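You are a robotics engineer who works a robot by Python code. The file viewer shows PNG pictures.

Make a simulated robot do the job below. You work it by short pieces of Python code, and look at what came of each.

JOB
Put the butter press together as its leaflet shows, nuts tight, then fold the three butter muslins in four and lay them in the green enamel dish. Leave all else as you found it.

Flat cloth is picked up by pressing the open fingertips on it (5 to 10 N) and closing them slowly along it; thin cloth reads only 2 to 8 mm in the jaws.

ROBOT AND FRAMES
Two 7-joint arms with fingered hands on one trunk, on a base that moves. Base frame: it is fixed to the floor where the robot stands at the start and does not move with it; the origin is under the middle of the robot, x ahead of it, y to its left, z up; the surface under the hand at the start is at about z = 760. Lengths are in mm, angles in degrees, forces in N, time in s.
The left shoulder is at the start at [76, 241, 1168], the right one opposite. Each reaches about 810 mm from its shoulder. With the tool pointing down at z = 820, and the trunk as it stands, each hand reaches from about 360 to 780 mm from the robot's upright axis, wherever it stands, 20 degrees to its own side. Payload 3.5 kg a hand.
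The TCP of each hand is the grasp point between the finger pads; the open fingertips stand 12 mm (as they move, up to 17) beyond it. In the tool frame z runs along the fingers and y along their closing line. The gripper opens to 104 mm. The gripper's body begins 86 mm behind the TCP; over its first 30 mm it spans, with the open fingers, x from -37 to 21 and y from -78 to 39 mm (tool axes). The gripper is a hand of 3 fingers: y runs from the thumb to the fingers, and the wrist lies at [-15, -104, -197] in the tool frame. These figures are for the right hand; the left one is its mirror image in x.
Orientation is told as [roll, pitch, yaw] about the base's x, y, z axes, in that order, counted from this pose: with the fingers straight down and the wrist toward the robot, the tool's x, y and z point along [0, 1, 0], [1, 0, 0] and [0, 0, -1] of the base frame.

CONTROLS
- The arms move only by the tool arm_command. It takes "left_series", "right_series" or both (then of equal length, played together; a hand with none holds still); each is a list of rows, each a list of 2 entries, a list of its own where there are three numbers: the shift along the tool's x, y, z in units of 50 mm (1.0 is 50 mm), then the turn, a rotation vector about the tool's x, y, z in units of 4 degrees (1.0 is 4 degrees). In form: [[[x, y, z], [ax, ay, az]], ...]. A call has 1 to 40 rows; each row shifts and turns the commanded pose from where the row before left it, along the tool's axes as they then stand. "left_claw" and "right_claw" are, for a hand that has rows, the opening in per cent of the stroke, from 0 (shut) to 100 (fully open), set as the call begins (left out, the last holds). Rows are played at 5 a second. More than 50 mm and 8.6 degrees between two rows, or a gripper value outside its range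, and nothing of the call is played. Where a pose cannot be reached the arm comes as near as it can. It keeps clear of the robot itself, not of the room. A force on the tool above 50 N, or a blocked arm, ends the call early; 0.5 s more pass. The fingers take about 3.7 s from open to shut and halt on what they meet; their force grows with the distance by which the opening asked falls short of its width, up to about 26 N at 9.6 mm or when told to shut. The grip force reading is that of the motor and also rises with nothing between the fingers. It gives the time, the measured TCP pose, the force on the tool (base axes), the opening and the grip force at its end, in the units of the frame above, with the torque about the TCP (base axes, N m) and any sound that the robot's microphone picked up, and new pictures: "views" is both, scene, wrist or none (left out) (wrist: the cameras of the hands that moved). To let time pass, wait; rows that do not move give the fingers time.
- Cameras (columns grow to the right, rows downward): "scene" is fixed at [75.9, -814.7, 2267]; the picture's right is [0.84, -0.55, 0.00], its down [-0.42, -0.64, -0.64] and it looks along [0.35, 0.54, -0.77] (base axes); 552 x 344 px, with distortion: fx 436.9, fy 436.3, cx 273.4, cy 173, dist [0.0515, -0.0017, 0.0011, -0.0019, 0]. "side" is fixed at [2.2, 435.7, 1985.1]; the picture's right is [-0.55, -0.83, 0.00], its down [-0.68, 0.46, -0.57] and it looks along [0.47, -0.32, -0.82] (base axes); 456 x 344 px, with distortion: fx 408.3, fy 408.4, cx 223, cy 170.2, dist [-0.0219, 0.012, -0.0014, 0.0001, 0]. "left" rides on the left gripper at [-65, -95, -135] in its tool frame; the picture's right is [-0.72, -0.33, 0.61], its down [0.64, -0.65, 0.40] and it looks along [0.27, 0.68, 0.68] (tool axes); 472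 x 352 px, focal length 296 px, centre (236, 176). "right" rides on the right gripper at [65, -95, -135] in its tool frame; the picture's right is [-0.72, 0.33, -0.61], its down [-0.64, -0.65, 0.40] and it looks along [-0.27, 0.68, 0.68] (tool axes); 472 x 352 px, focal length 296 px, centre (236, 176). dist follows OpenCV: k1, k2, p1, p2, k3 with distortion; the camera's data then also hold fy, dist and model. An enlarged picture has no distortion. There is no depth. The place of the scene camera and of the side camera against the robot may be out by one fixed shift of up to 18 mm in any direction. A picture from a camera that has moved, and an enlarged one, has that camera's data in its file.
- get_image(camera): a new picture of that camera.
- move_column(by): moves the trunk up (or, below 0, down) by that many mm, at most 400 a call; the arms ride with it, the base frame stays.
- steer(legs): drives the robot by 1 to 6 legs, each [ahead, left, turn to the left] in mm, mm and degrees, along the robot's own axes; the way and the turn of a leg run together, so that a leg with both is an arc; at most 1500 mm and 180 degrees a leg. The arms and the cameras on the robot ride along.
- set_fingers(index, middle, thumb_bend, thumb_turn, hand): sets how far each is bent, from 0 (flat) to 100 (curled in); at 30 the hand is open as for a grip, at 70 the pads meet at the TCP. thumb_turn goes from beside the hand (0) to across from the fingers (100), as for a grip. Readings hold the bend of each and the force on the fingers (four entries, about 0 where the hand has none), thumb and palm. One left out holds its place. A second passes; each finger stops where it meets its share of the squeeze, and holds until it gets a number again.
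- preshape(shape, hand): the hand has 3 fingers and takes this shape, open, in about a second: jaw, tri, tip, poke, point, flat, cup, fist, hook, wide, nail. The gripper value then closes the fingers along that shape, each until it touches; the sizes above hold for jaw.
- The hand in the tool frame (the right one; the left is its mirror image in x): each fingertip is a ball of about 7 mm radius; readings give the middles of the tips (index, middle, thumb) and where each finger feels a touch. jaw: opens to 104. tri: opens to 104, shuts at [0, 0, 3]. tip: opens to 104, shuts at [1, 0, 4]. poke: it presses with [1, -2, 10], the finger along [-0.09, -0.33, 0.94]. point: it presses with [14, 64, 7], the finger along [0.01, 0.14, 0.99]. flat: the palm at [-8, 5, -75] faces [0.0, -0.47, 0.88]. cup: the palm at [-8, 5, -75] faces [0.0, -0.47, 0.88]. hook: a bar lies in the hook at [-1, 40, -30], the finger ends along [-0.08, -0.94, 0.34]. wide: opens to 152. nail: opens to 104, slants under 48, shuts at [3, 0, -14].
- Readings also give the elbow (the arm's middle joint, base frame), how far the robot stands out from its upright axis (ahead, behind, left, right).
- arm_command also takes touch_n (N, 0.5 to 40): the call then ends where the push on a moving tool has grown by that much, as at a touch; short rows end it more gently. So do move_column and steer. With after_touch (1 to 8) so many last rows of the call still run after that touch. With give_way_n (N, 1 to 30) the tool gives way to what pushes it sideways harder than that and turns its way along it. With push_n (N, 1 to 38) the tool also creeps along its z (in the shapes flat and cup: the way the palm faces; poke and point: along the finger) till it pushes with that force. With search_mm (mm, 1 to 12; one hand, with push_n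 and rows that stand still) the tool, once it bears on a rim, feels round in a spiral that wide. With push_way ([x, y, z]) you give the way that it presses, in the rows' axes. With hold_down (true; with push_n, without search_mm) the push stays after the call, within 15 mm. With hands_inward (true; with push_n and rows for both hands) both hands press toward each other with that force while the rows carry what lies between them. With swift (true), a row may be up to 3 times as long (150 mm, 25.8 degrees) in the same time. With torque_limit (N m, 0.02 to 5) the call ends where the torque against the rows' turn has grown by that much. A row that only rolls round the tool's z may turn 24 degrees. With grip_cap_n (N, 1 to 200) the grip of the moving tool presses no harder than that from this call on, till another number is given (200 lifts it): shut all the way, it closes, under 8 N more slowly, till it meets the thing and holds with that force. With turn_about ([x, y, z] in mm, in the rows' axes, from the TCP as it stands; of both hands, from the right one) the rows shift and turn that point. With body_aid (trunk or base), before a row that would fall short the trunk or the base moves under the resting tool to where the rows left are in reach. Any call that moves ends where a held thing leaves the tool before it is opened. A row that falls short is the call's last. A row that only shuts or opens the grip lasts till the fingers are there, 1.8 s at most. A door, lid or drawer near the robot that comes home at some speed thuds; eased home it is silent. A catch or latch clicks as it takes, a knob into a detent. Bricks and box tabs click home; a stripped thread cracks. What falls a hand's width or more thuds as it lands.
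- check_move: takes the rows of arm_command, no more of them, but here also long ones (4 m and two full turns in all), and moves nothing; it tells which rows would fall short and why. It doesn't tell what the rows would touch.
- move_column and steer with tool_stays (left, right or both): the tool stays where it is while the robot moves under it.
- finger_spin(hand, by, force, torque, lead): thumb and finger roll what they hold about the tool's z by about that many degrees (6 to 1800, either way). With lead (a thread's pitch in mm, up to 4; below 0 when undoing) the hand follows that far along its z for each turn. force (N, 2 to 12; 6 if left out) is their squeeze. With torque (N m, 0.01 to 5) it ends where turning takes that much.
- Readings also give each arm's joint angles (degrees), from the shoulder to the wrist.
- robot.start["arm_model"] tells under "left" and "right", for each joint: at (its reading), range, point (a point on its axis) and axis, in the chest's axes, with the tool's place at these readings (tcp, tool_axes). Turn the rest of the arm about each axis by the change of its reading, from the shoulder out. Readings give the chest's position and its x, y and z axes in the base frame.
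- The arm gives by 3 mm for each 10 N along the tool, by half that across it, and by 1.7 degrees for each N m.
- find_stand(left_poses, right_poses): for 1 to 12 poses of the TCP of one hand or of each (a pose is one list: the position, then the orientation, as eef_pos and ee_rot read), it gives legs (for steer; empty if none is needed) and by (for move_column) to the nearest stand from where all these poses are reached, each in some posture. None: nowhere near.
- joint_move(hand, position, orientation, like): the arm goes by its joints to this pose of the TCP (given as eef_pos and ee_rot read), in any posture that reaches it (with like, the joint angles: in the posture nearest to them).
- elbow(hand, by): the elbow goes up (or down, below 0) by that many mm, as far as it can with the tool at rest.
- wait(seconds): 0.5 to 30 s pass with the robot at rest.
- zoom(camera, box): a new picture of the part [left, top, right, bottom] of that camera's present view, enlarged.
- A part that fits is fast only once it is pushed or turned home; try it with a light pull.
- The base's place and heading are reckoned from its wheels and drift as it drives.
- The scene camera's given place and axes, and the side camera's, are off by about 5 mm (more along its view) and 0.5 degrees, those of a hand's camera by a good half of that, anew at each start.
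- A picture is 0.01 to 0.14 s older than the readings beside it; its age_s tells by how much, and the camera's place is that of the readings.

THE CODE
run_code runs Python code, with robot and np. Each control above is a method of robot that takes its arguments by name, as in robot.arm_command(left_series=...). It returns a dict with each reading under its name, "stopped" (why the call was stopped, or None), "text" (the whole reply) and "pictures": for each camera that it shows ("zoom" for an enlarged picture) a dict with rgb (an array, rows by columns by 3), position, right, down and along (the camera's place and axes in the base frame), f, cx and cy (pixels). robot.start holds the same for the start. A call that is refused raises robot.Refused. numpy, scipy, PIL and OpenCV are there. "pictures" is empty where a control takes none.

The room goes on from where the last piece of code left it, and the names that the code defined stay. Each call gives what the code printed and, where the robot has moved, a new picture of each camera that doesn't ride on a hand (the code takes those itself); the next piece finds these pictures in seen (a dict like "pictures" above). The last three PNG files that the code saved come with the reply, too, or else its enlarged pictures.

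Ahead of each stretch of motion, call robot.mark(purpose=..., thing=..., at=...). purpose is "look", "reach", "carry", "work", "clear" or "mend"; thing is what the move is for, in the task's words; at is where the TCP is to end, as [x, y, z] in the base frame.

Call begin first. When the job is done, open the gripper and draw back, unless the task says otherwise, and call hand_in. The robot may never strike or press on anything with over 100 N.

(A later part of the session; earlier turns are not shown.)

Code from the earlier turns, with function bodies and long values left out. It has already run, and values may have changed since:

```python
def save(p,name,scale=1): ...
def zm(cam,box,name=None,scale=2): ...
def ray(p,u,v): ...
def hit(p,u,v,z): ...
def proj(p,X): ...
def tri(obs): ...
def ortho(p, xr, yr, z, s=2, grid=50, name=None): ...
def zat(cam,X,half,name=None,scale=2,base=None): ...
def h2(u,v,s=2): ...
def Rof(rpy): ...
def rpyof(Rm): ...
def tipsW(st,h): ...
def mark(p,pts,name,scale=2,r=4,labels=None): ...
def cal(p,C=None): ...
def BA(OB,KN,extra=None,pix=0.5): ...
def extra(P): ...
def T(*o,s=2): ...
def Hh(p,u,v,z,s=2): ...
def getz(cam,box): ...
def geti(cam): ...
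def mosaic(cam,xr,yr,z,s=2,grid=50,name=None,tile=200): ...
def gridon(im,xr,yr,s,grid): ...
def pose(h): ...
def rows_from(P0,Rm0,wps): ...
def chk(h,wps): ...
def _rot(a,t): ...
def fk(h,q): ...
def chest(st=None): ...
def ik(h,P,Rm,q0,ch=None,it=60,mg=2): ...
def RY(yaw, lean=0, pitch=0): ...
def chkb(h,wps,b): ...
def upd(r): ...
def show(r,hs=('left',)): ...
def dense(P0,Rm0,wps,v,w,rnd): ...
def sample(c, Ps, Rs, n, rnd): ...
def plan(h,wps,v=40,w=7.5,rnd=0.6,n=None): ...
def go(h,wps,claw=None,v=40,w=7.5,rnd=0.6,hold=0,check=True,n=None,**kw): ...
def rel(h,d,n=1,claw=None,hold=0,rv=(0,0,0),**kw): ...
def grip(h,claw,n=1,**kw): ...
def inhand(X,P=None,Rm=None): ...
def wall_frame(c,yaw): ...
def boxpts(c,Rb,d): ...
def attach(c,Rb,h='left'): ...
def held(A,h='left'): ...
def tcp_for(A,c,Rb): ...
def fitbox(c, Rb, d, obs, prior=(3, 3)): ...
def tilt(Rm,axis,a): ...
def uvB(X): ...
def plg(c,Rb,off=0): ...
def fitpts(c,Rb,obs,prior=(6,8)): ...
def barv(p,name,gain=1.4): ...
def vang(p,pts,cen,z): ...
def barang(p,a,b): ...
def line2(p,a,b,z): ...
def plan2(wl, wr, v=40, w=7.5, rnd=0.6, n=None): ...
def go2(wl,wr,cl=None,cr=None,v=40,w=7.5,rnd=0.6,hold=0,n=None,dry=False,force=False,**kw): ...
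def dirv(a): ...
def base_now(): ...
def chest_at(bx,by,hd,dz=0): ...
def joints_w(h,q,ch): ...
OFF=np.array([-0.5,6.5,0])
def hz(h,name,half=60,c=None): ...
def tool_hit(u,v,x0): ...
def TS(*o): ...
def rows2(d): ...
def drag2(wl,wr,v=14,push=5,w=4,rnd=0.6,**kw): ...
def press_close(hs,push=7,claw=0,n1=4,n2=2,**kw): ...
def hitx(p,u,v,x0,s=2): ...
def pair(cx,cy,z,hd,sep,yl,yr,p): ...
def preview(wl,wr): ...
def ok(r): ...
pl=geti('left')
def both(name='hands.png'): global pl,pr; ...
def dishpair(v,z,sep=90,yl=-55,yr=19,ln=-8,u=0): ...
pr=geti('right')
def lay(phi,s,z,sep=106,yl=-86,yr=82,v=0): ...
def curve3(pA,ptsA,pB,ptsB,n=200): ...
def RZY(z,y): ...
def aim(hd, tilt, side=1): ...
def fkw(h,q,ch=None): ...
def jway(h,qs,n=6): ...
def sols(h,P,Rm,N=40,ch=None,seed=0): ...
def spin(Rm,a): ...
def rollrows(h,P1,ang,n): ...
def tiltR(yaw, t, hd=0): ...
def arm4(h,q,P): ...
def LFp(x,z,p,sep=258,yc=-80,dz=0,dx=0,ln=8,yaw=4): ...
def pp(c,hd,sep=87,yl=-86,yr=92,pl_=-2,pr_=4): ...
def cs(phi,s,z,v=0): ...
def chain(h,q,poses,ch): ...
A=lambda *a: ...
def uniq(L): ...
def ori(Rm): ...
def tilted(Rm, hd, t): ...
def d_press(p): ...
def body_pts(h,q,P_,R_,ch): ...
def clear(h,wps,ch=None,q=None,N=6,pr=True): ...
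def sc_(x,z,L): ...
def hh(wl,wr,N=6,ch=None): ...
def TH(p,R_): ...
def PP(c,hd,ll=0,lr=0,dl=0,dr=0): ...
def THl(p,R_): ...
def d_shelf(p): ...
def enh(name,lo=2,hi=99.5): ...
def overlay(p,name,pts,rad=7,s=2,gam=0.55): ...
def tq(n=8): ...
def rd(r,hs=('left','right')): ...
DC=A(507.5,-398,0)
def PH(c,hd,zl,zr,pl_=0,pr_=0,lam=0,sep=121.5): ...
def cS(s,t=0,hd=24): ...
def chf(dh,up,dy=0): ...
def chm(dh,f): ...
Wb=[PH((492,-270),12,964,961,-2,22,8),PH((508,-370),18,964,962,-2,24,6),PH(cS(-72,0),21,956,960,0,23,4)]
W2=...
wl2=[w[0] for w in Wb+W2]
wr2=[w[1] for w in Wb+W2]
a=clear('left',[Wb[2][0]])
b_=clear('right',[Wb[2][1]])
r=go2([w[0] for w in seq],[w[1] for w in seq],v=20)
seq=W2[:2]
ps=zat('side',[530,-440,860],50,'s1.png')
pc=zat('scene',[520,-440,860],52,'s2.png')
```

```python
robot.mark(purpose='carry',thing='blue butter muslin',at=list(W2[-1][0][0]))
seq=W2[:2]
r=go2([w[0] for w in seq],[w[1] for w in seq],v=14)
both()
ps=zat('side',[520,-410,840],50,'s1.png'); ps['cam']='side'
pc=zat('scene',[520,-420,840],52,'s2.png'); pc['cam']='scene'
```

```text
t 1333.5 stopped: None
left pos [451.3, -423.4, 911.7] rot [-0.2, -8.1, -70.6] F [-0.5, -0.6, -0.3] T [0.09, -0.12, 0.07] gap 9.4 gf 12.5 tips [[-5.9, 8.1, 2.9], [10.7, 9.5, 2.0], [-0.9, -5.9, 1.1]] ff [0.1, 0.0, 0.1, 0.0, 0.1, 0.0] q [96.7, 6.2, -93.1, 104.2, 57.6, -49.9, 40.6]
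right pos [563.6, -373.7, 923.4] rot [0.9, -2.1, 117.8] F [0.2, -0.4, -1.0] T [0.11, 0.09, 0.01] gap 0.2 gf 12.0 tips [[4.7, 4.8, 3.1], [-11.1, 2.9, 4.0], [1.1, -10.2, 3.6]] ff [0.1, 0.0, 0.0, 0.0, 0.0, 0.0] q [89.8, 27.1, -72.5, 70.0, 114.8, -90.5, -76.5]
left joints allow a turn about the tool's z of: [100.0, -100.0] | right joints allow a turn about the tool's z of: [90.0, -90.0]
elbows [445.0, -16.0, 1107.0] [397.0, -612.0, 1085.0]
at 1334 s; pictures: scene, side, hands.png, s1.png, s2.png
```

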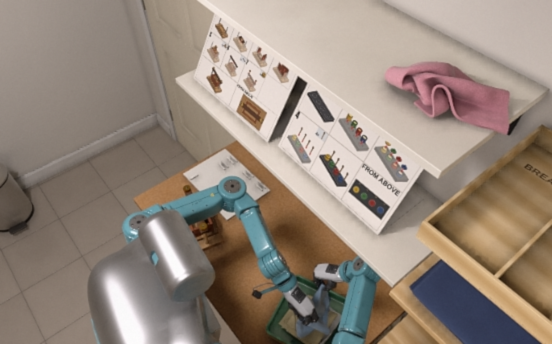

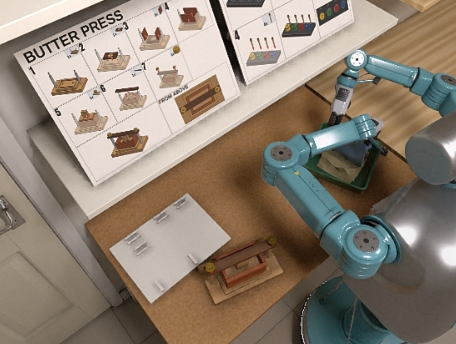

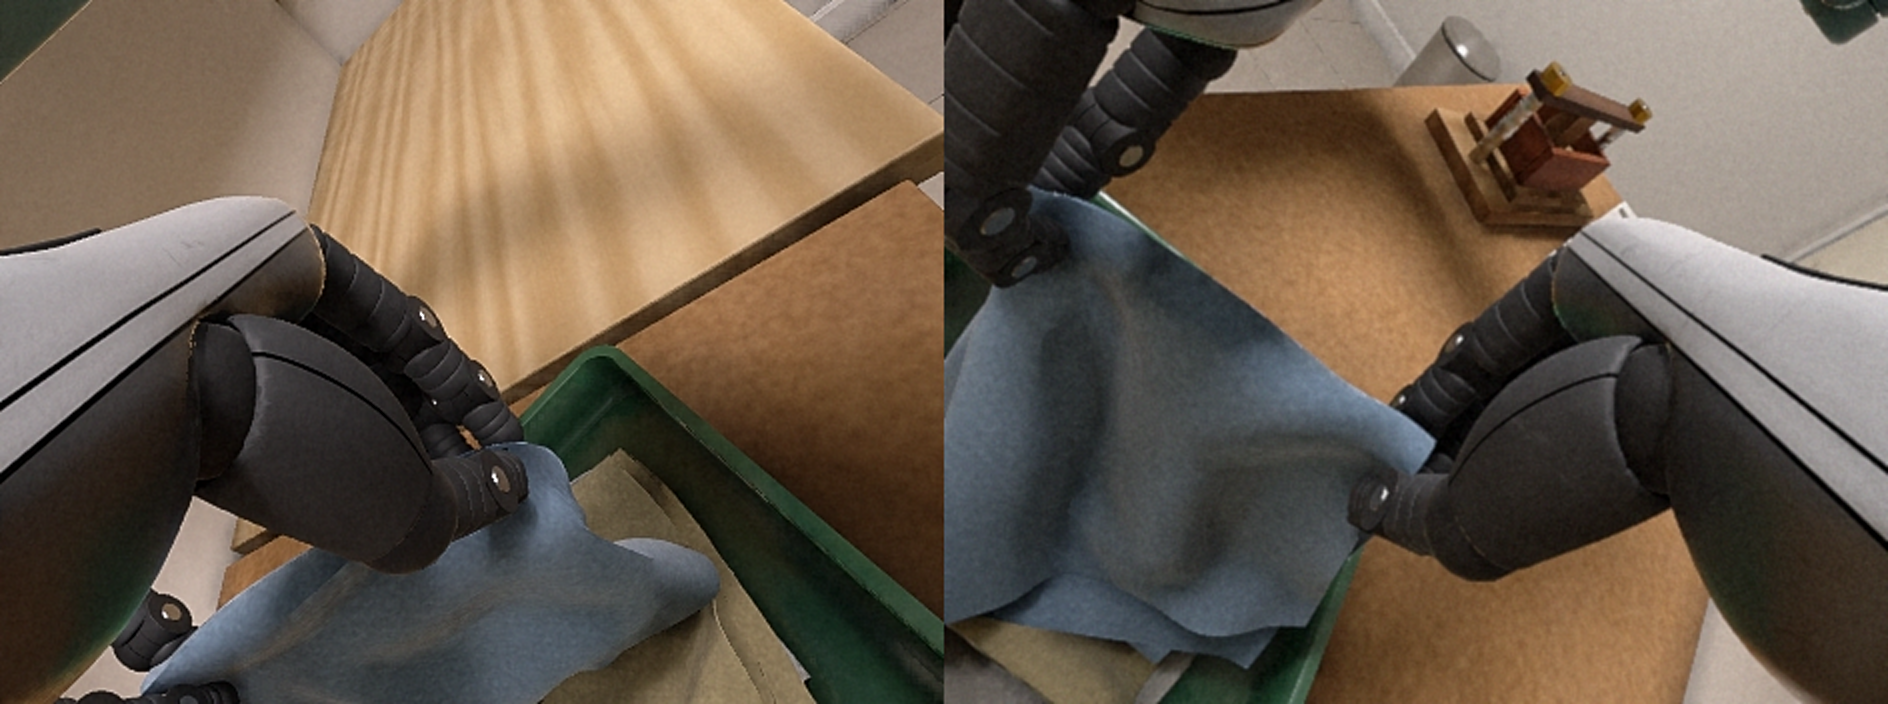

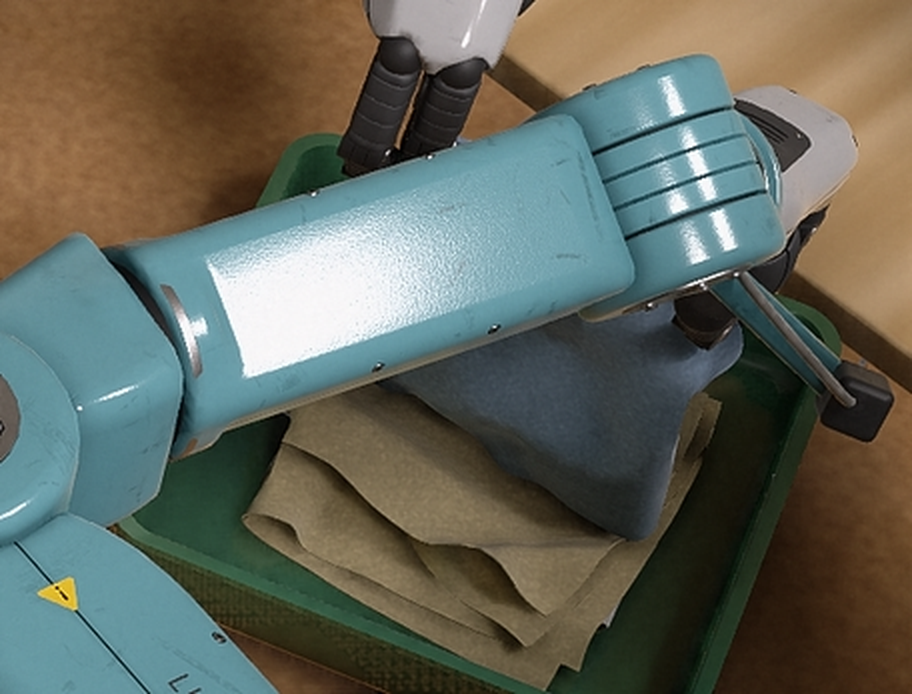

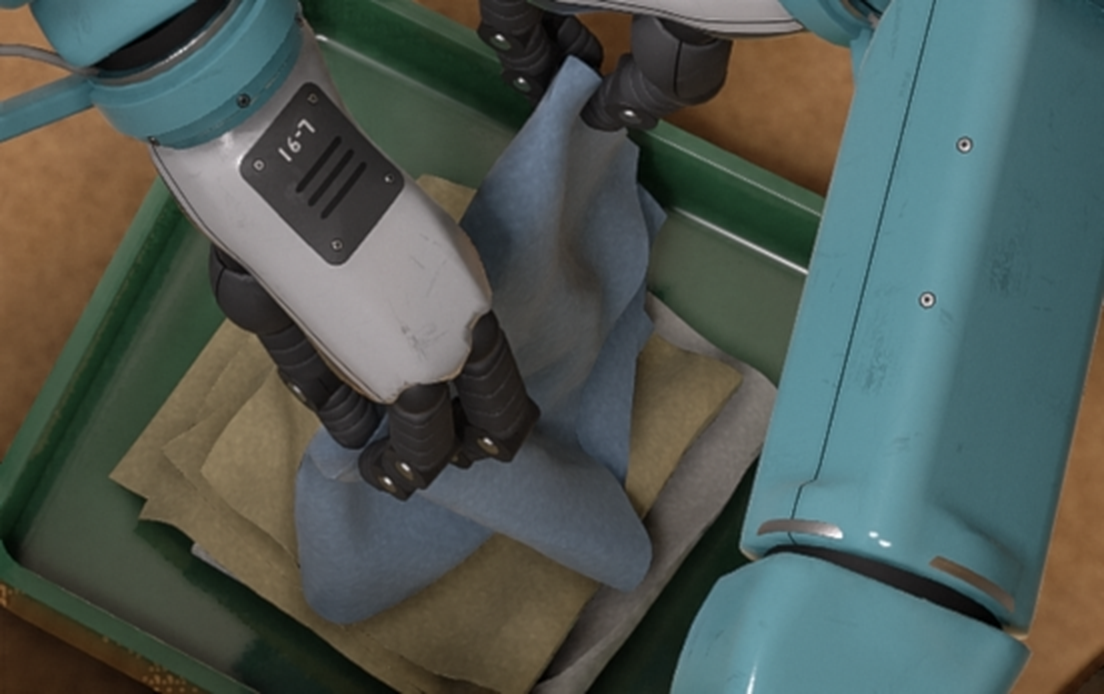

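```python
def st(X,hd=24):
    a=np.radians(hd); d=np.array(X)-DC; return np.array([d@A(-np.sin(a),np.cos(a),0),d@A(np.cos(a),np.sin(a),0),X[2]])
pR=pose('right')[0]; pL=pose('left')[0]
print('pinch',st(pL),st(pR))
for n,o,ref in [('tubeL',((ps,645,540),(pc,340,622),(pl,715,592)),pL),('tubeR',((pc,640,585),(pr,946-944,618)),pL),('TR',((pc,637,148),(pr,1310-944,627)),pR),('BR',((pc,667,216),(pr,1250-944,668)),pR),('BL',((pc,654,325),(pr,1157-944,665)),pR),('olive top corner',((ps,543,615),(pc,201,473)),pL),('olive 2',((ps,523,647),(pc,161,445)),pL),('olive 3',((ps,545,688),(pc,110,477)),pL)]:
    X=TS(*o); print(n,X,'st',st(X[0]),np.linalg.norm(X[0]-ref))
```

```text
pinch [ -0.3 -61.7 911.7] [ -0.6  61.1 923.4]
tubeL (array([ 442.1, -428.1,  774.6]), array([5.2, 2.9, 6.8])) st [ -0.9 -72.  774.6] 137.488690443978
tubeR (array([ 530.8, -465.3,  764.4]), array([6.1, 6.1])) st [-71.   -6.1 764.4] 172.54897855391673
TR (array([ 600.3, -373.2,  832.5]), array([2.8, 2.8])) st [-15.1  94.9 832.5] 98.03035244249605
BR (array([ 605.7, -386.5,  797.5]), array([2.4, 2.4])) st [-29.4  94.4 797.5] 133.36813712427715
BL (array([ 587.1, -407.1,  770. ]), array([0.8, 0.8])) st [-40.7  69.  770. ] 158.74309433799002
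olive top corner (array([ 432.8, -369.7,  781.8]), array([0.7, 0.7])) st [ 56.2 -56.7 781.8] 141.7742924510647
olive 2 (array([ 427.4, -354.5,  779.3]), array([0.3, 0.3])) st [ 72.3 -55.5 779.3] 151.1561444334964
olive 3 (array([ 410. , -352.2,  773.4]), array([1., 1.])) st [ 81.5 -70.4 773.4] 160.9410451065856
at 1334 s; pictures: none, as the robot has not moved
```

```python
print('olive nose near',st(TS((ps,712,402),(pl,620,448))[0]),'far',st(TS((pc,741,375),(pr,1100-944,700))[0]))
Wc=[PH(cS(-14,0),24,936,945,6,14,4),PH(cS(-55,0),23,944,954,5,21,4),PH(cS(-75,0),23,936,948,6,19,4),PH(cS(-70,0),24,923,936,8,13,4)]
Wd=[PH(cS(-40,0),25,914,921,9,5,3),PH(cS(0,0),26,902,907,10,-2,2),PH(cS(35,0),26,879,884,10,-8,1),PH(cS(60,0),26,845,848,10,-14,0),PH(cS(72,0),26,808,808,10,-16,0)]
wl=[w[0] for w in Wc+Wd]; wr=[w[1] for w in Wc+Wd]
clear('left',wl); clear('right',wr); hh(wl,wr)
go2(wl,wr,v=16,dry=True)
```

```text
olive nose near [-67.5 -74.5 793. ] far [-73.6  46.6 827.6]
left {'err': (0.1, [434.0, -381.0, 862.0]), 'shelf': (66, 'elbow', [458.0, -435.0, 936.0]), 'press': (64, 'elbow', [424.0, -359.0, 808.0]), 'low': (55, 'knuckle', [424.0, -359.0, 808.0])} [  82.   19. -100.  114.   36.  -44.   48.]
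right {'err': (0.1, [564.0, -376.0, 927.0]), 'shelf': (30, 'wrist', [564.0, -376.0, 927.0]), 'press': (282, 'knuckle', [533.0, -306.0, 808.0]), 'low': (40, 'knuckle', [533.0, -306.0, 808.0])} [ 85.  15. -86.  75.  96. -80. -64.]
hand-hand (42, 'hand', 'forearm', 2, np.float64(1.0))
ok 22 rows
at 1334 s; pictures: scene, side
```

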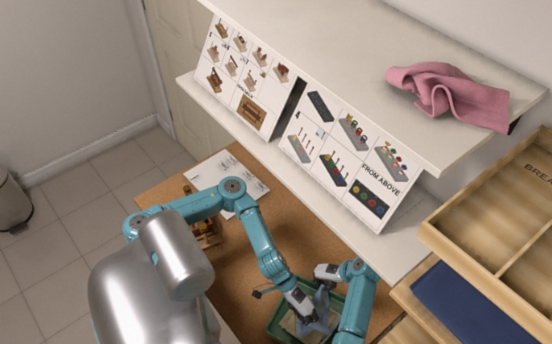

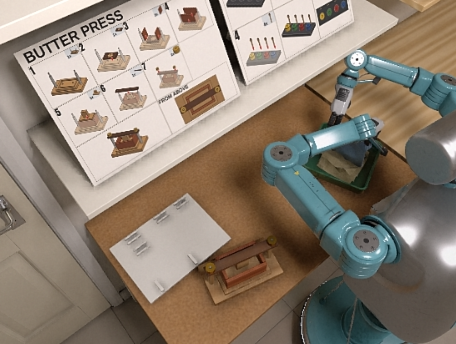

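```python
robot.mark(purpose='mend',thing='blue butter muslin',at=list(Wc[-1][0][0]))
seq=Wc+Wd[:1]
r=go2([w[0] for w in seq],[w[1] for w in seq],v=14)
both()
ps=zat('side',[520,-420,830],50,'s1.png'); ps['cam']='side'
pc=zat('scene',[520,-420,830],52,'s2.png'); pc['cam']='scene'
```

```text
t 1336.8 stopped: None
left pos [468.8, -459.9, 913.8] rot [0.4, -8.9, -70.4] F [-0.9, -0.3, -0.7] T [0.02, -0.15, 0.1] gap 9.4 gf 12.0 tips [[-5.9, 8.1, 2.9], [10.7, 9.5, 2.0], [-0.9, -5.9, 1.1]] ff [0.0, 0.0, 0.0, 0.0, 0.0, 0.0] q [97.1, -0.3, -93.1, 94.4, 59.5, -47.7, 37.4]
right pos [578.6, -408.9, 920.7] rot [1.1, -4.8, 118.9] F [0.0, 0.3, -0.3] T [-0.01, 0.01, 0.03] gap 0.2 gf 11.9 tips [[4.7, 4.8, 3.1], [-11.1, 2.9, 4.0], [1.1, -10.2, 3.6]] ff [0.0, 0.0, 0.0, 0.1, 0.1, 0.0] q [89.9, 27.4, -71.8, 60.7, 117.0, -95.8, -85.4]
left joints allow a turn about the tool's z of: [80.0, -80.0] | right joints allow a turn about the tool's z of: [90.0, -80.0]
elbows [443.0, -50.0, 1108.0] [396.9, -614.0, 1085.0]
at 1338 s; pictures: scene, side, hands.png, s1.png, s2.png
```

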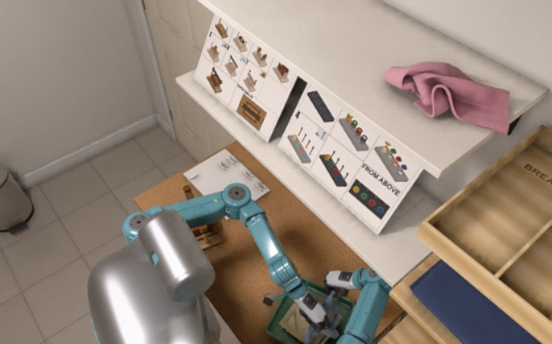

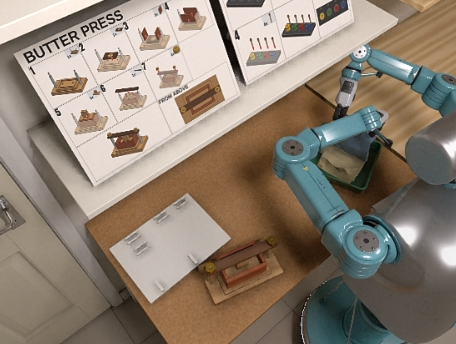

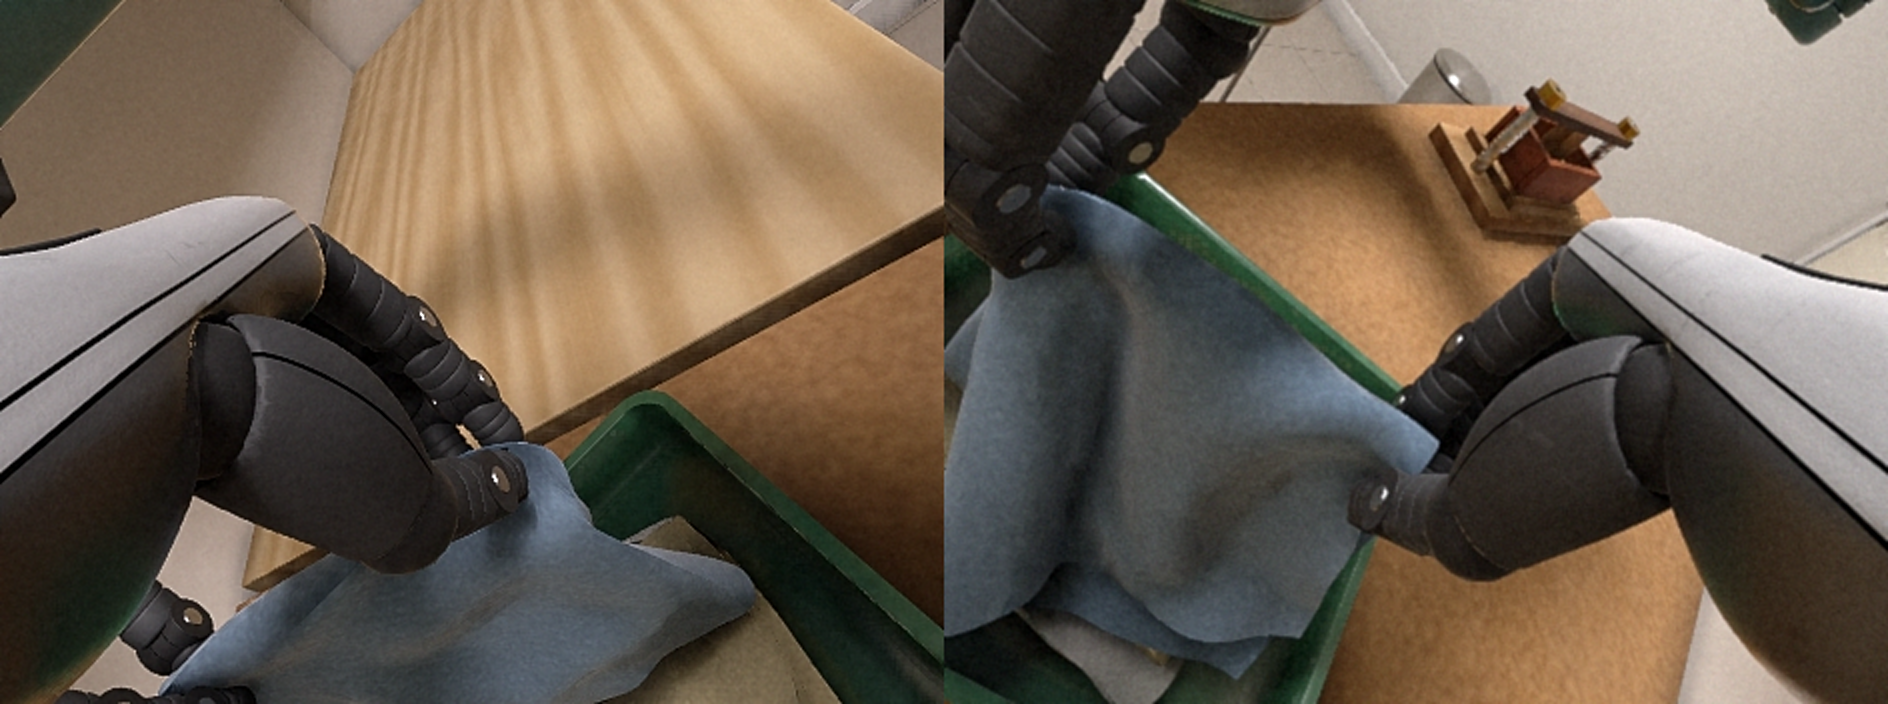

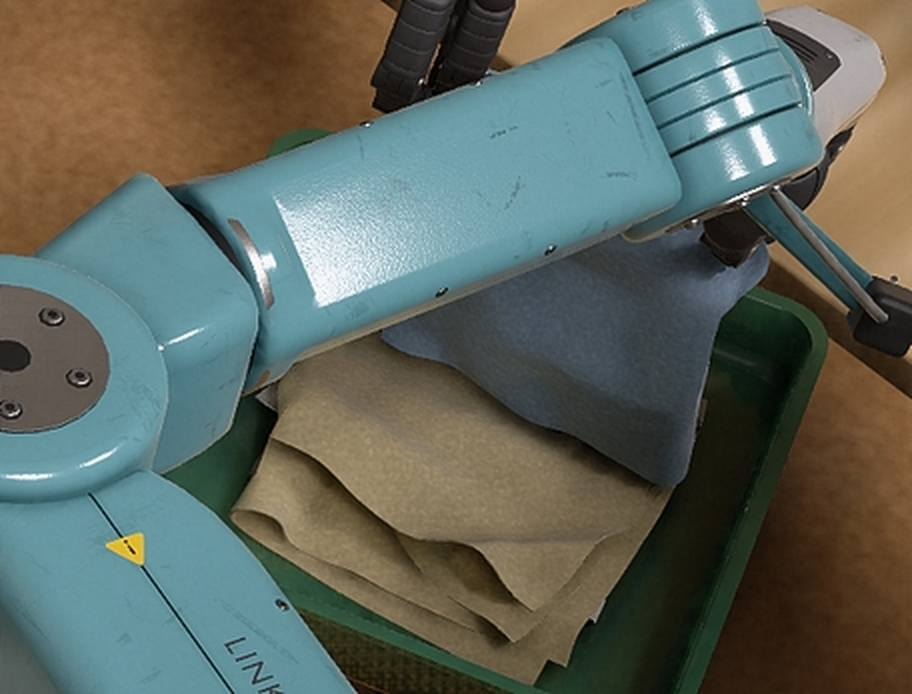

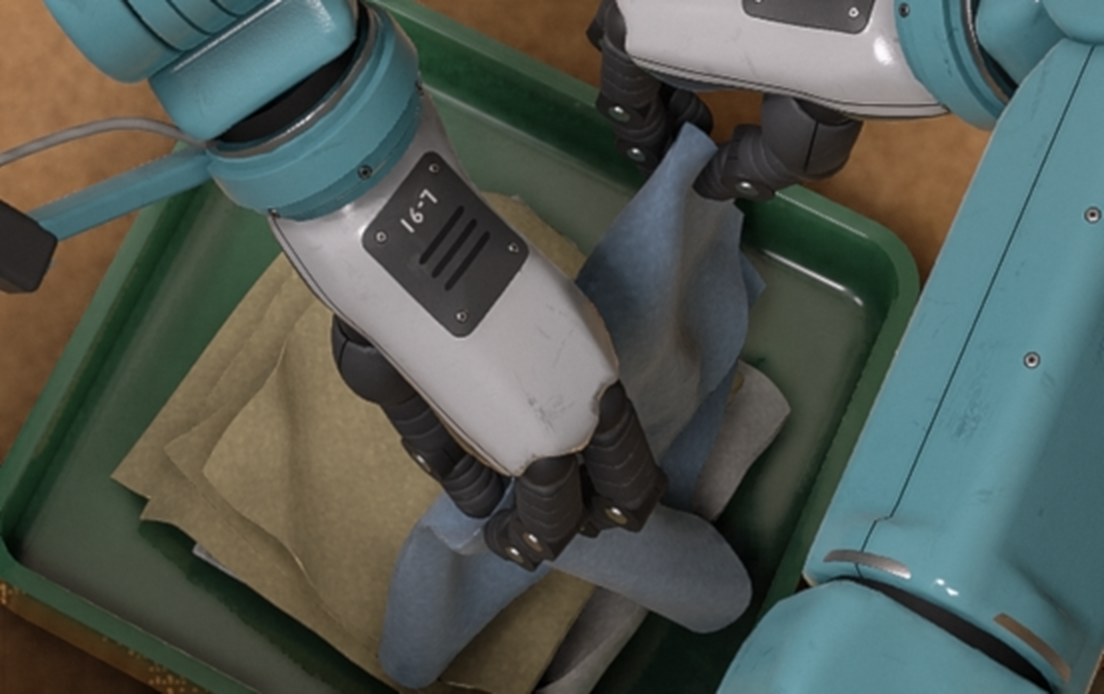

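```python
pR=pose('right')[0]; pL=pose('left')[0]
print('pinch',st(pL),st(pR))
for n,o,ref in [('tubeL',((ps,676,487),(pc,412,688),(pl,752,600)),pL),('TR',((pc,740,208),(pr,1301-944,637)),pR),('BR',((pc,765,288),(pr,1238-944,680)),pR)]:
    X=TS(*o); print(n,X,'st',st(X[0]),np.linalg.norm(X[0]-ref))
for z in (780,790,800): print(z,'side pts',[st(Hh(ps,u,v,z)+OFF) for u,v in [(380,335),(445,362),(520,418),(575,436),(676,487)]])
za=zat('side',[550,-410,790],22,'z1.png'); za['cam']='side'
zb=zat('right',[570,-440,790],60,'z2.png'); zb['cam']='right'
```

```text
pinch [-40.8 -60.5 913.8] [-38.9  60.5 920.7]
tubeL (array([ 447.7, -458.2,  778.5]), array([3.8, 2.3, 5.1])) st [-30.7 -79.1 778.5] 136.94593823841578
TR (array([ 615.8, -406.2,  826.1]), array([1.3, 1.3])) st [-51.5  95.6 826.1] 101.68721650237063
BR (array([ 618.7, -421.5,  792.2]), array([2.6, 2.6])) st [-66.7  92.  792.2] 135.19992603548275
780 side pts [array([-40.6,  48.9, 780. ]), array([-41.8,  20.7, 780. ]), array([-31.3, -16.3, 780. ]), array([-34.6, -38.5, 780. ]), array([-32.2, -82.2, 780. ])]
790 side pts [array([-32.1,  47.5, 790. ]), array([-33.3,  19.6, 790. ]), array([-22.9, -17.1, 790. ]), array([-26.2, -39.1, 790. ]), array([-23.8, -82.5, 790. ])]
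800 side pts [array([-23.7,  46.2, 800. ]), array([-24.8,  18.5, 800. ]), array([-14.5, -17.9, 800. ]), array([-17.8, -39.7, 800. ]), array([-15.5, -82.7, 800. ])]
at 1338 s; pictures: z1.png, z2.png
```

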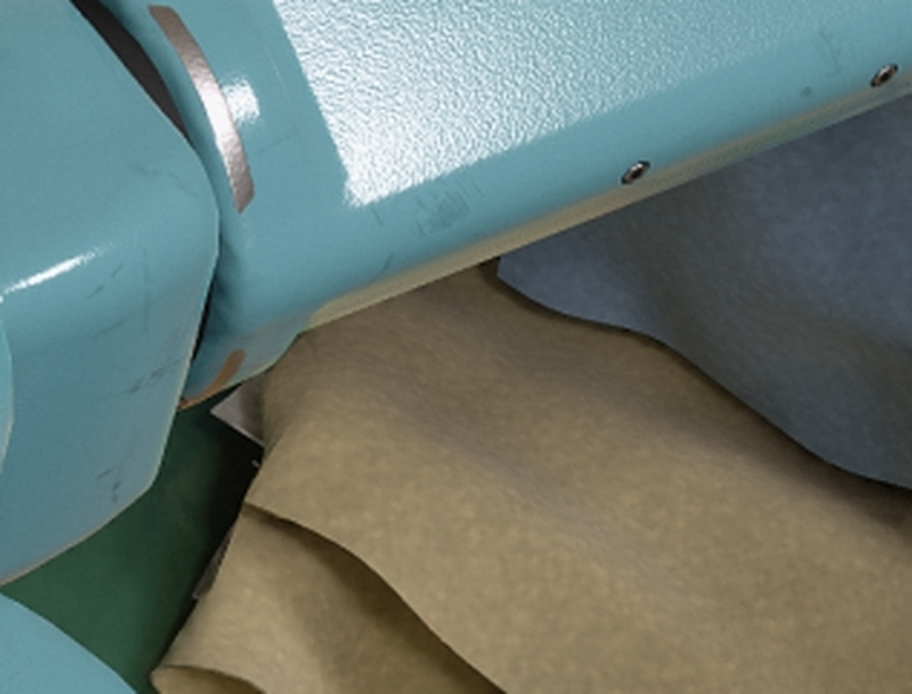

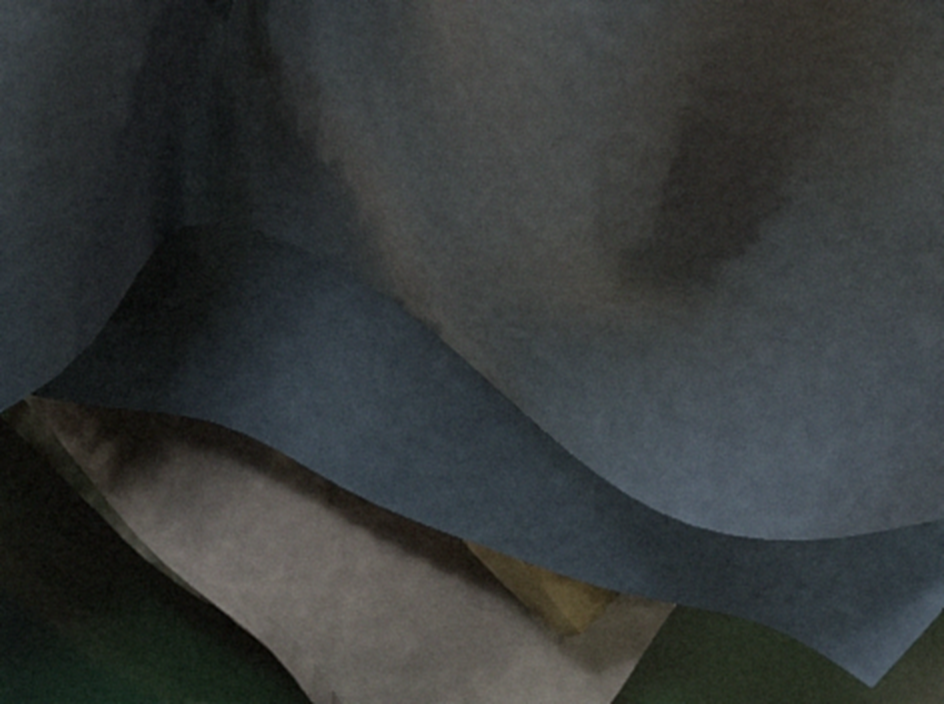

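```python
Wd=[PH(cS(0,0,26),26,911,914,10,-2,2),PH(cS(35,0,26),26,897,899,10,-8,1),PH(cS(62,0,27),27,875,877,10,-12,0),PH(cS(78,0,27),27,843,845,9,-12,0),PH(cS(81,0,27),27,816,816,6,-8,0)]
wl=[w[0] for w in Wd]; wr=[w[1] for w in Wd]
clear('left',wl); clear('right',wr); hh(wl,wr)
robot.mark(purpose='carry',thing='blue butter muslin',at=list(Wd[-1][0][0]))
r=go2(wl[:3],wr[:3],v=14)
both()
clear('left',wl[3:]); clear('right',wr[3:])
ps=zat('side',[510,-390,820],50,'s1.png'); ps['cam']='side'
pc=zat('scene',[510,-400,820],52,'s2.png'); pc['cam']='scene'
```

```text
left {'err': (0.1, [466.0, -454.0, 913.0]), 'shelf': (83, 'elbow', [466.0, -454.0, 913.0]), 'press': (80, 'elbow', [417.0, -353.0, 816.0]), 'low': (61, 'knuckle', [417.0, -353.0, 816.0])} [  85.   18. -101.  116.   41.  -49.   49.]
right {'err': (0.1, [576.0, -403.0, 920.0]), 'shelf': (32, 'wrist', [562.0, -371.0, 914.0]), 'press': (281, 'finger', [525.0, -298.0, 816.0]), 'low': (54, 'knuckle', [525.0, -298.0, 816.0])} [ 84.  17. -83.  74. 102. -80. -69.]
hand-hand (48, 'hand', 'hand', 2, np.float64(0.5))
t 1340.1 stopped: None
left pos [424.4, -370.7, 874.8] rot [-3.0, -10.1, -67.2] F [-0.5, 0.0, -1.1] T [-0.05, -0.1, 0.08] gap 9.4 gf 11.6 tips [[-5.9, 8.1, 2.9], [10.7, 9.5, 2.0], [-0.9, -5.9, 1.1]] ff [0.0, 0.0, 0.0, 0.0, 0.1, 0.1] q [89.6, 17.1, -95.5, 118.3, 44.2, -50.2, 50.2]
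right pos [533.3, -315.3, 877.3] rot [4.0, 11.8, 122.0] F [0.0, 0.0, 0.1] T [0.01, 0.0, 0.01] gap 0.2 gf 12.5 tips [[4.7, 4.8, 3.1], [-11.0, 1.4, 4.2], [1.1, -10.2, 3.6]] ff [0.0, 0.0, 0.1, 0.0, 0.1, 0.0] q [90.9, 18.5, -81.8, 78.0, 103.8, -85.4, -64.4]
left joints allow a turn about the tool's z of: [20.0, -130.0] | right joints allow a turn about the tool's z of: [70.0, -110.0]
elbows [436.0, 42.0, 1069.0] [413.1, -569.0, 1082.0]
left {'err': (0.1, [422.0, -366.0, 864.0]), 'shelf': (116, 'elbow', [423.0, -368.0, 870.0]), 'press': (80, 'elbow', [417.0, -353.0, 816.0]), 'low': (61, 'knuckle', [417.0, -353.0, 816.0])} [  85.   18. -100.  116.   41.  -49.   49.]
right {'err': (0.0, [525.0, -298.0, 816.0]), 'shelf': (61, 'wrist', [532.0, -313.0, 872.0]), 'press': (281, 'finger', [525.0, -298.0, 816.0]), 'low': (54, 'knuckle', [525.0, -298.0, 816.0])} [ 84.  17. -83.  74. 102. -79. -68.]
at 1340 s; pictures: scene, side, hands.png, s1.png, s2.png
```

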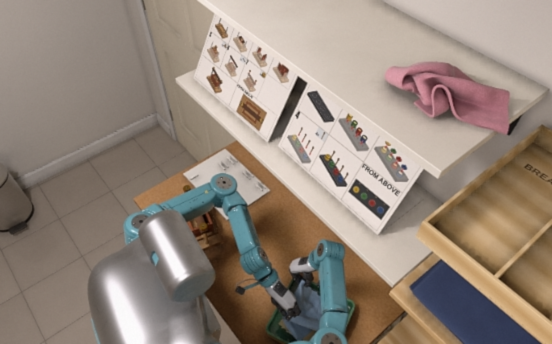

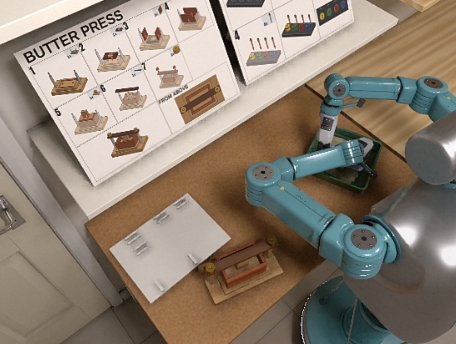

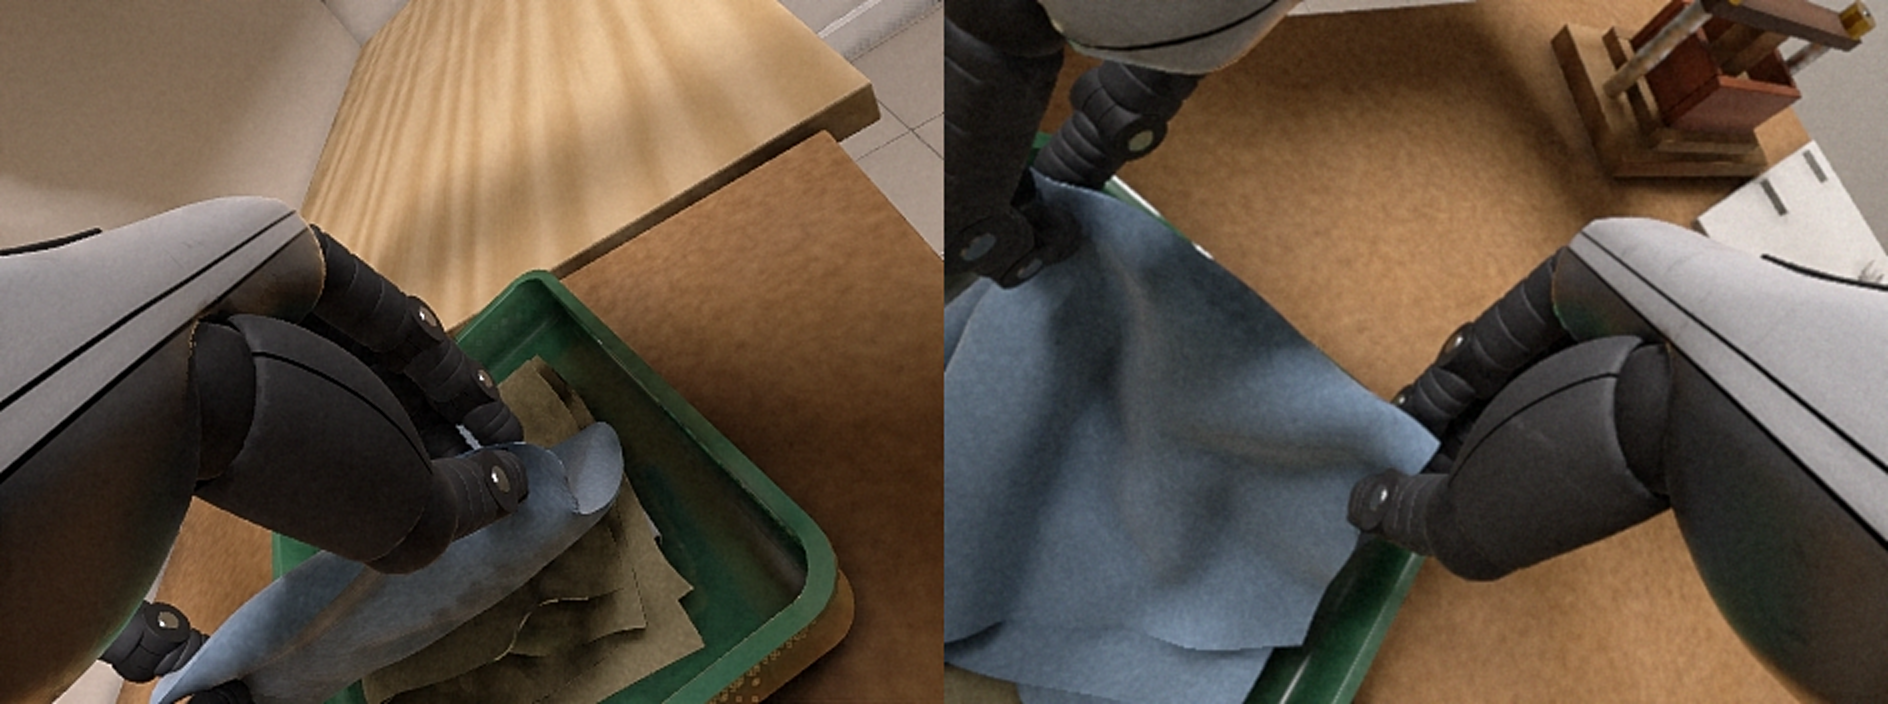

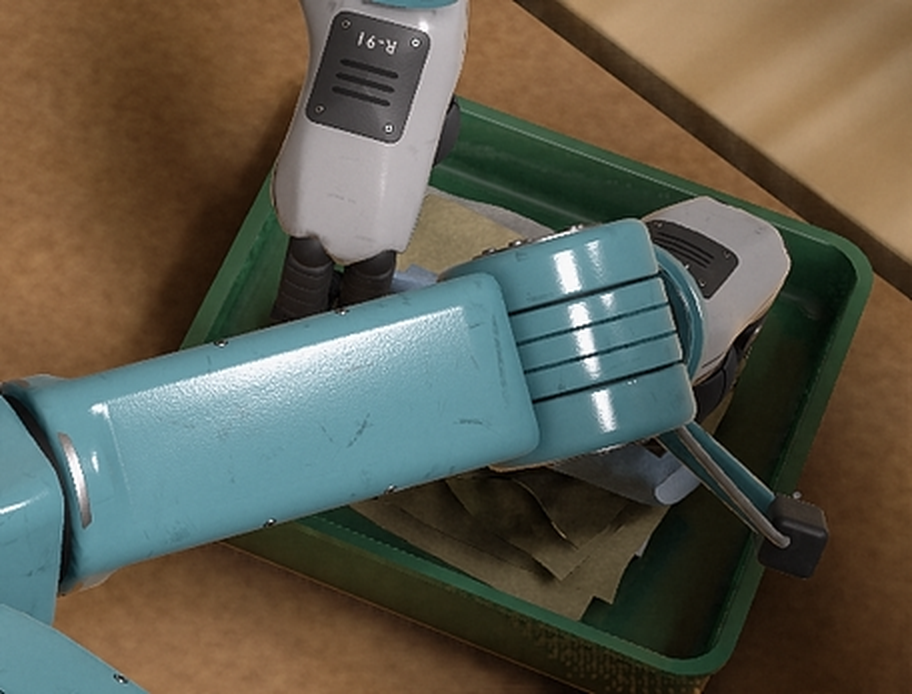

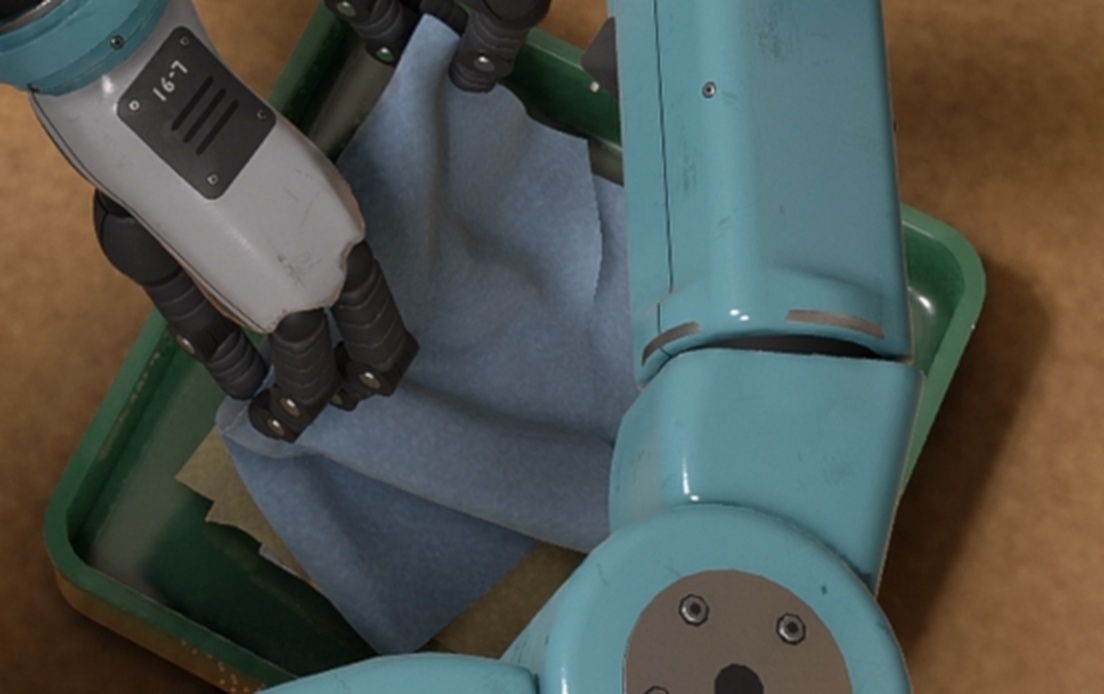

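```python
pR=pose('right')[0]; pL=pose('left')[0]
print('pinch',st(pL,27),st(pR,27))
for n,o,ref in [('tubeL',((pc,398,660),(pl,607,424)),pL),('TR',((pc,588,140),(pr,1303-944,644)),pR)]:
    X=TS(*o); print(n,X,'st',st(X[0],27),np.linalg.norm(X[0]-ref))
for z in (785,795): print(z,'side far bottom',[st(Hh(ps,u,v,z)+OFF,27) for u,v in [(395,274),(420,266),(435,275)]],'R cam',[st(Hh(pr,u-944,v,z),27) for u,v in [(946,665),(1020,688),(1028,702),(1245,700),(1270,648),(1000,625)]],'scene hem',[st(Hh(pc,u,v,z)+OFF,27) for u,v in [(430,648),(535,545)]])
```

```text
pinch [ 62.1 -61.6 874.8] [ 62.   60.5 877.3]
tubeL (array([ 432.4, -440.6,  783.3]), array([0.6, 0.6])) st [ -3.9 -86.3 783.3] 115.42209493853422
TR (array([ 592. , -328.8,  760.3]), array([0.6, 0.6])) st [ 23.3 106.7 760.3] 131.59384484085874
785 side far bottom [array([-30.8,  56.1, 785. ]), array([-39.7,  48.6, 785. ]), array([-38.3,  41.6, 785. ])] R cam [array([-44.5,   3.6, 785. ]), array([-39.1,  25.4, 785. ]), array([-40.8,  30.3, 785. ]), array([ -5.5,  90.8, 785. ]), array([ 13. ,  87.6, 785. ]), array([-28.9,   7.1, 785. ])] scene hem [array([-10.9, -79.1, 785. ]), array([-25.1, -34.3, 785. ])]
795 side far bottom [array([-22.4,  55.1, 795. ]), array([-31.2,  47.7, 795. ]), array([-29.8,  40.8, 795. ])] R cam [array([-43. ,   3.9, 795. ]), array([-37.8,  24.9, 795. ]), array([-39.4,  29.6, 795. ]), array([ -5.5,  87.6, 795. ]), array([ 12.2,  84.6, 795. ]), array([-28. ,   7.3, 795. ])] scene hem [array([-12. , -82.4, 795. ]), array([-26.1, -37.8, 795. ])]
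at 1340 s; pictures: none, as the robot has not moved
```

```python
def chs(dy,dh=0):
    cp,cR=chest(); b=base_now(); a=np.radians(dh); Rz=np.array([[np.cos(a),-np.sin(a),0],[np.sin(a),np.cos(a),0],[0,0,1]]); b0=A(b[0],b[1],0)
    return (b0+Rz@(cp-b0)+A(0,dy,0),Rz@cR)
We=[PH(cS(40,8,27),26,915,920,12,2,2),PH(cS(5,22,27),25,944,952,12,20,4)]
clear('left',[w[0] for w in We]); clear('right',[w[1] for w in We]); hh([w[0] for w in We],[w[1] for w in We])
for dy in (-70,-90):
    Wf=[(We[-1][0][0]+A(0,dy,0),We[-1][0][1]),(We[-1][1][0]+A(0,dy,0),We[-1][1][1])]
    Wg=[tuple(Wf),PH(cS(-105,0,27),26,938,944,18,18,4),PH(cS(-112,0,27),27,905,918,22,6,3),PH(cS(-70,0,27),27,888,895,26,-8,2),PH(cS(-20,0,27),27,866,870,28,-18,0),PH(cS(25,0,27),27,842,844,26,-20,0),PH(cS(55,0,27),27,822,822,22,-20,0),PH(cS(62,0,27),27,808,808,18,-16,0)]
    wl=[w[0] for w in Wg]; wr=[w[1] for w in Wg]; ch=chs(dy)
    print(dy,st(Wf[0][0],27),st(Wf[1][0],27)); clear('left',wl,ch=ch); clear('right',wr,ch=ch); hh(wl,wr,ch=ch)
```

```text
left {'err': (0.1, [470.0, -409.0, 944.0]), 'shelf': (67, 'elbow', [470.0, -409.0, 944.0]), 'press': (112, 'elbow', [427.0, -373.0, 882.0]), 'low': (128, 'knuckle', [427.0, -373.0, 882.0])} [100.  11. -91. 107.  58. -48.  40.]
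right {'err': (0.0, [580.0, -358.0, 952.0]), 'shelf': (33, 'wrist', [551.0, -332.0, 920.0]), 'press': (319, 'finger', [536.0, -318.0, 884.0]), 'low': (122, 'knuckle', [536.0, -318.0, 884.0])} [ 89.  21. -66.  50. 126. -98. -87.]
hand-hand (49, 'hand', 'hand', 0, np.float64(0.17))
-70 [-55.3 -70.5 944. ] [-59.5  50.9 952. ]
left {'err': (0.2, [501.0, -519.0, 902.0]), 'shelf': (70, 'elbow', [470.0, -479.0, 944.0]), 'press': (21, 'elbow', [442.0, -403.0, 842.0]), 'low': (56, 'knuckle', [425.0, -370.0, 808.0])} [ 73.  35. -97. 124.  25. -37.  46.]
right {'err': (0.1, [605.0, -459.0, 945.0]), 'shelf': (41, 'wrist', [600.0, -445.0, 903.0]), 'press': (291, 'knuckle', [533.0, -315.0, 808.0]), 'low': (40, 'knuckle', [533.0, -315.0, 808.0])} [ 86.   4. -87.  65.  97. -79. -64.]
hand-hand (42, 'knuckle', 'forearm', 1, np.float64(1.0))
-90 [-73.1 -79.6 944. ] [-77.3  41.9 952. ]
left {'err': (0.2, [501.0, -519.0, 902.0]), 'shelf': (71, 'elbow', [470.0, -499.0, 944.0]), 'press': (26, 'elbow', [442.0, -403.0, 842.0]), 'low': (56, 'knuckle', [425.0, -370.0, 808.0])} [ 73.  39. -97. 126.  26. -35.  44.]
right {'err': (0.1, [610.0, -465.0, 944.0]), 'shelf': (41, 'wrist', [600.0, -445.0, 903.0]), 'press': (291, 'knuckle', [533.0, -315.0, 808.0]), 'low': (40, 'knuckle', [533.0, -315.0, 808.0])} [ 87.   0. -88.  62.  97. -79. -64.]
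hand-hand (45, 'hand', 'hand', 5, np.float64(0.83))
at 1340 s; pictures: none, as the robot has not moved
```

```python
robot.mark(purpose='mend',thing='blue butter muslin',at=list(PH(cS(-112,0,27),27,905,918)[0][0]))
We=[PH(cS(45,8,27),26,915,920,12,2,2),PH(cS(5,28,27),25,944,953,14,20,4)]
clear('left',[w[0] for w in We]); clear('right',[w[1] for w in We])
r=go2([w[0] for w in We],[w[1] for w in We],v=18)
if not r['stopped']:
    r=robot.steer(legs=[[3,-80,0]]); upd(r); rd(r); print(r['stopped'],r['left_elbow'],r['right_elbow'],base_now())
both()
Wg=[PH(cS(-105,0,27),26,938,944,17,18,4),PH(cS(-113,0,27),27,906,918,20,6,3),PH(cS(-72,0,27),27,888,895,21,-8,2)]
Wh=[PH(cS(-20,0,27),27,866,870,20,-16,0),PH(cS(25,0,27),27,842,844,17,-18,0),PH(cS(55,0,27),27,822,822,14,-18,0),PH(cS(62,0,27),27,808,808,12,-16,0)]
wl=[w[0] for w in Wg+Wh]; wr=[w[1] for w in Wg+Wh]
clear('left',wl); clear('right',wr); hh(wl,wr)
go2(wl,wr,v=14,dry=True)
```

```text
left {'err': (0.1, [475.0, -407.0, 944.0]), 'shelf': (71, 'elbow', [475.0, -407.0, 944.0]), 'press': (112, 'elbow', [427.0, -372.0, 882.0]), 'low': (128, 'knuckle', [427.0, -372.0, 882.0])} [ 99.  13. -91. 108.  56. -46.  40.]
right {'err': (0.0, [585.0, -355.0, 953.0]), 'shelf': (33, 'wrist', [549.0, -328.0, 920.0]), 'press': (318, 'knuckle', [536.0, -317.0, 884.0]), 'low': (122, 'knuckle', [536.0, -317.0, 884.0])} [ 89.  19. -66.  47. 126. -99. -88.]
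t 1342.4 stopped: None
left pos [476.2, -406.2, 944.1] rot [0.7, -14.1, -70.1] F [-1.0, 0.1, -1.3] T [-0.08, -0.16, 0.13] gap 9.4 gf 12.4 tips [[-5.9, 8.1, 2.9], [10.7, 9.5, 2.0], [-0.9, -5.9, 1.1]] ff [0.0, 0.0, 0.0, 0.1, 0.1, 0.0] q [98.5, 12.6, -91.4, 107.8, 56.2, -45.7, 40.3]
right pos [585.5, -354.7, 953.3] rot [0.1, -19.8, 118.8] F [1.0, -0.5, -0.4] T [0.06, 0.11, 0.07] gap 0.2 gf 12.2 tips [[4.0, 4.6, 2.4], [-11.0, 1.4, 4.2], [1.1, -10.2, 3.6]] ff [0.0, 0.0, 0.0, 0.0, 0.0, 0.0] q [88.9, 18.7, -65.0, 47.1, 124.5, -99.5, -87.7]
left joints allow a turn about the tool's z of: [120.0, -130.0] | right joints allow a turn about the tool's z of: [240.0, -20.0]
elbows [445.0, 18.0, 1117.0] [411.0, -572.0, 1081.0]
left [476.7, -484.0, 944.0] [0.7, -14.1, -69.9] [0.0, -0.1, -1.2] [-0.08, -0.05, 0.02] 9.4 11.9 [[-5.9, 8.1, 2.9], [10.7, 9.5, 2.0], [-0.9, -5.9, 1.1]] None
right [585.8, -432.2, 953.2] [0.1, -19.7, 119.0] [0.1, 0.8, -0.5] [-0.06, 0.04, 0.08] 0.2 12.0 [[4.0, 4.6, 2.4], [-11.0, 1.4, 4.2], [1.1, -10.2, 3.6]] None
None [444.1, -59.0, 1117.0] [412.0, -650.0, 1081.0] [  44.4 -319.2   -2.2]
left {'err': (0.1, [462.0, -443.0, 866.0]), 'shelf': (78, 'elbow', [481.0, -490.0, 943.0]), 'press': (54, 'elbow', [425.0, -370.0, 808.0]), 'low': (55, 'knuckle', [425.0, -370.0, 808.0])} [ 79.  34. -99. 123.  33. -40.  44.]
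right {'err': (0.1, [610.0, -465.0, 944.0]), 'shelf': (41, 'wrist', [601.0, -447.0, 903.0]), 'press': (291, 'knuckle', [533.0, -315.0, 808.0]), 'low': (40, 'knuckle', [533.0, -315.0, 808.0])} [ 86.   3. -87.  64.  96. -79. -64.]
hand-hand (45, 'knuckle', 'forearm', 0, np.float64(1.0))
ok 23 rows
at 1347 s; pictures: scene, side, hands.png
```

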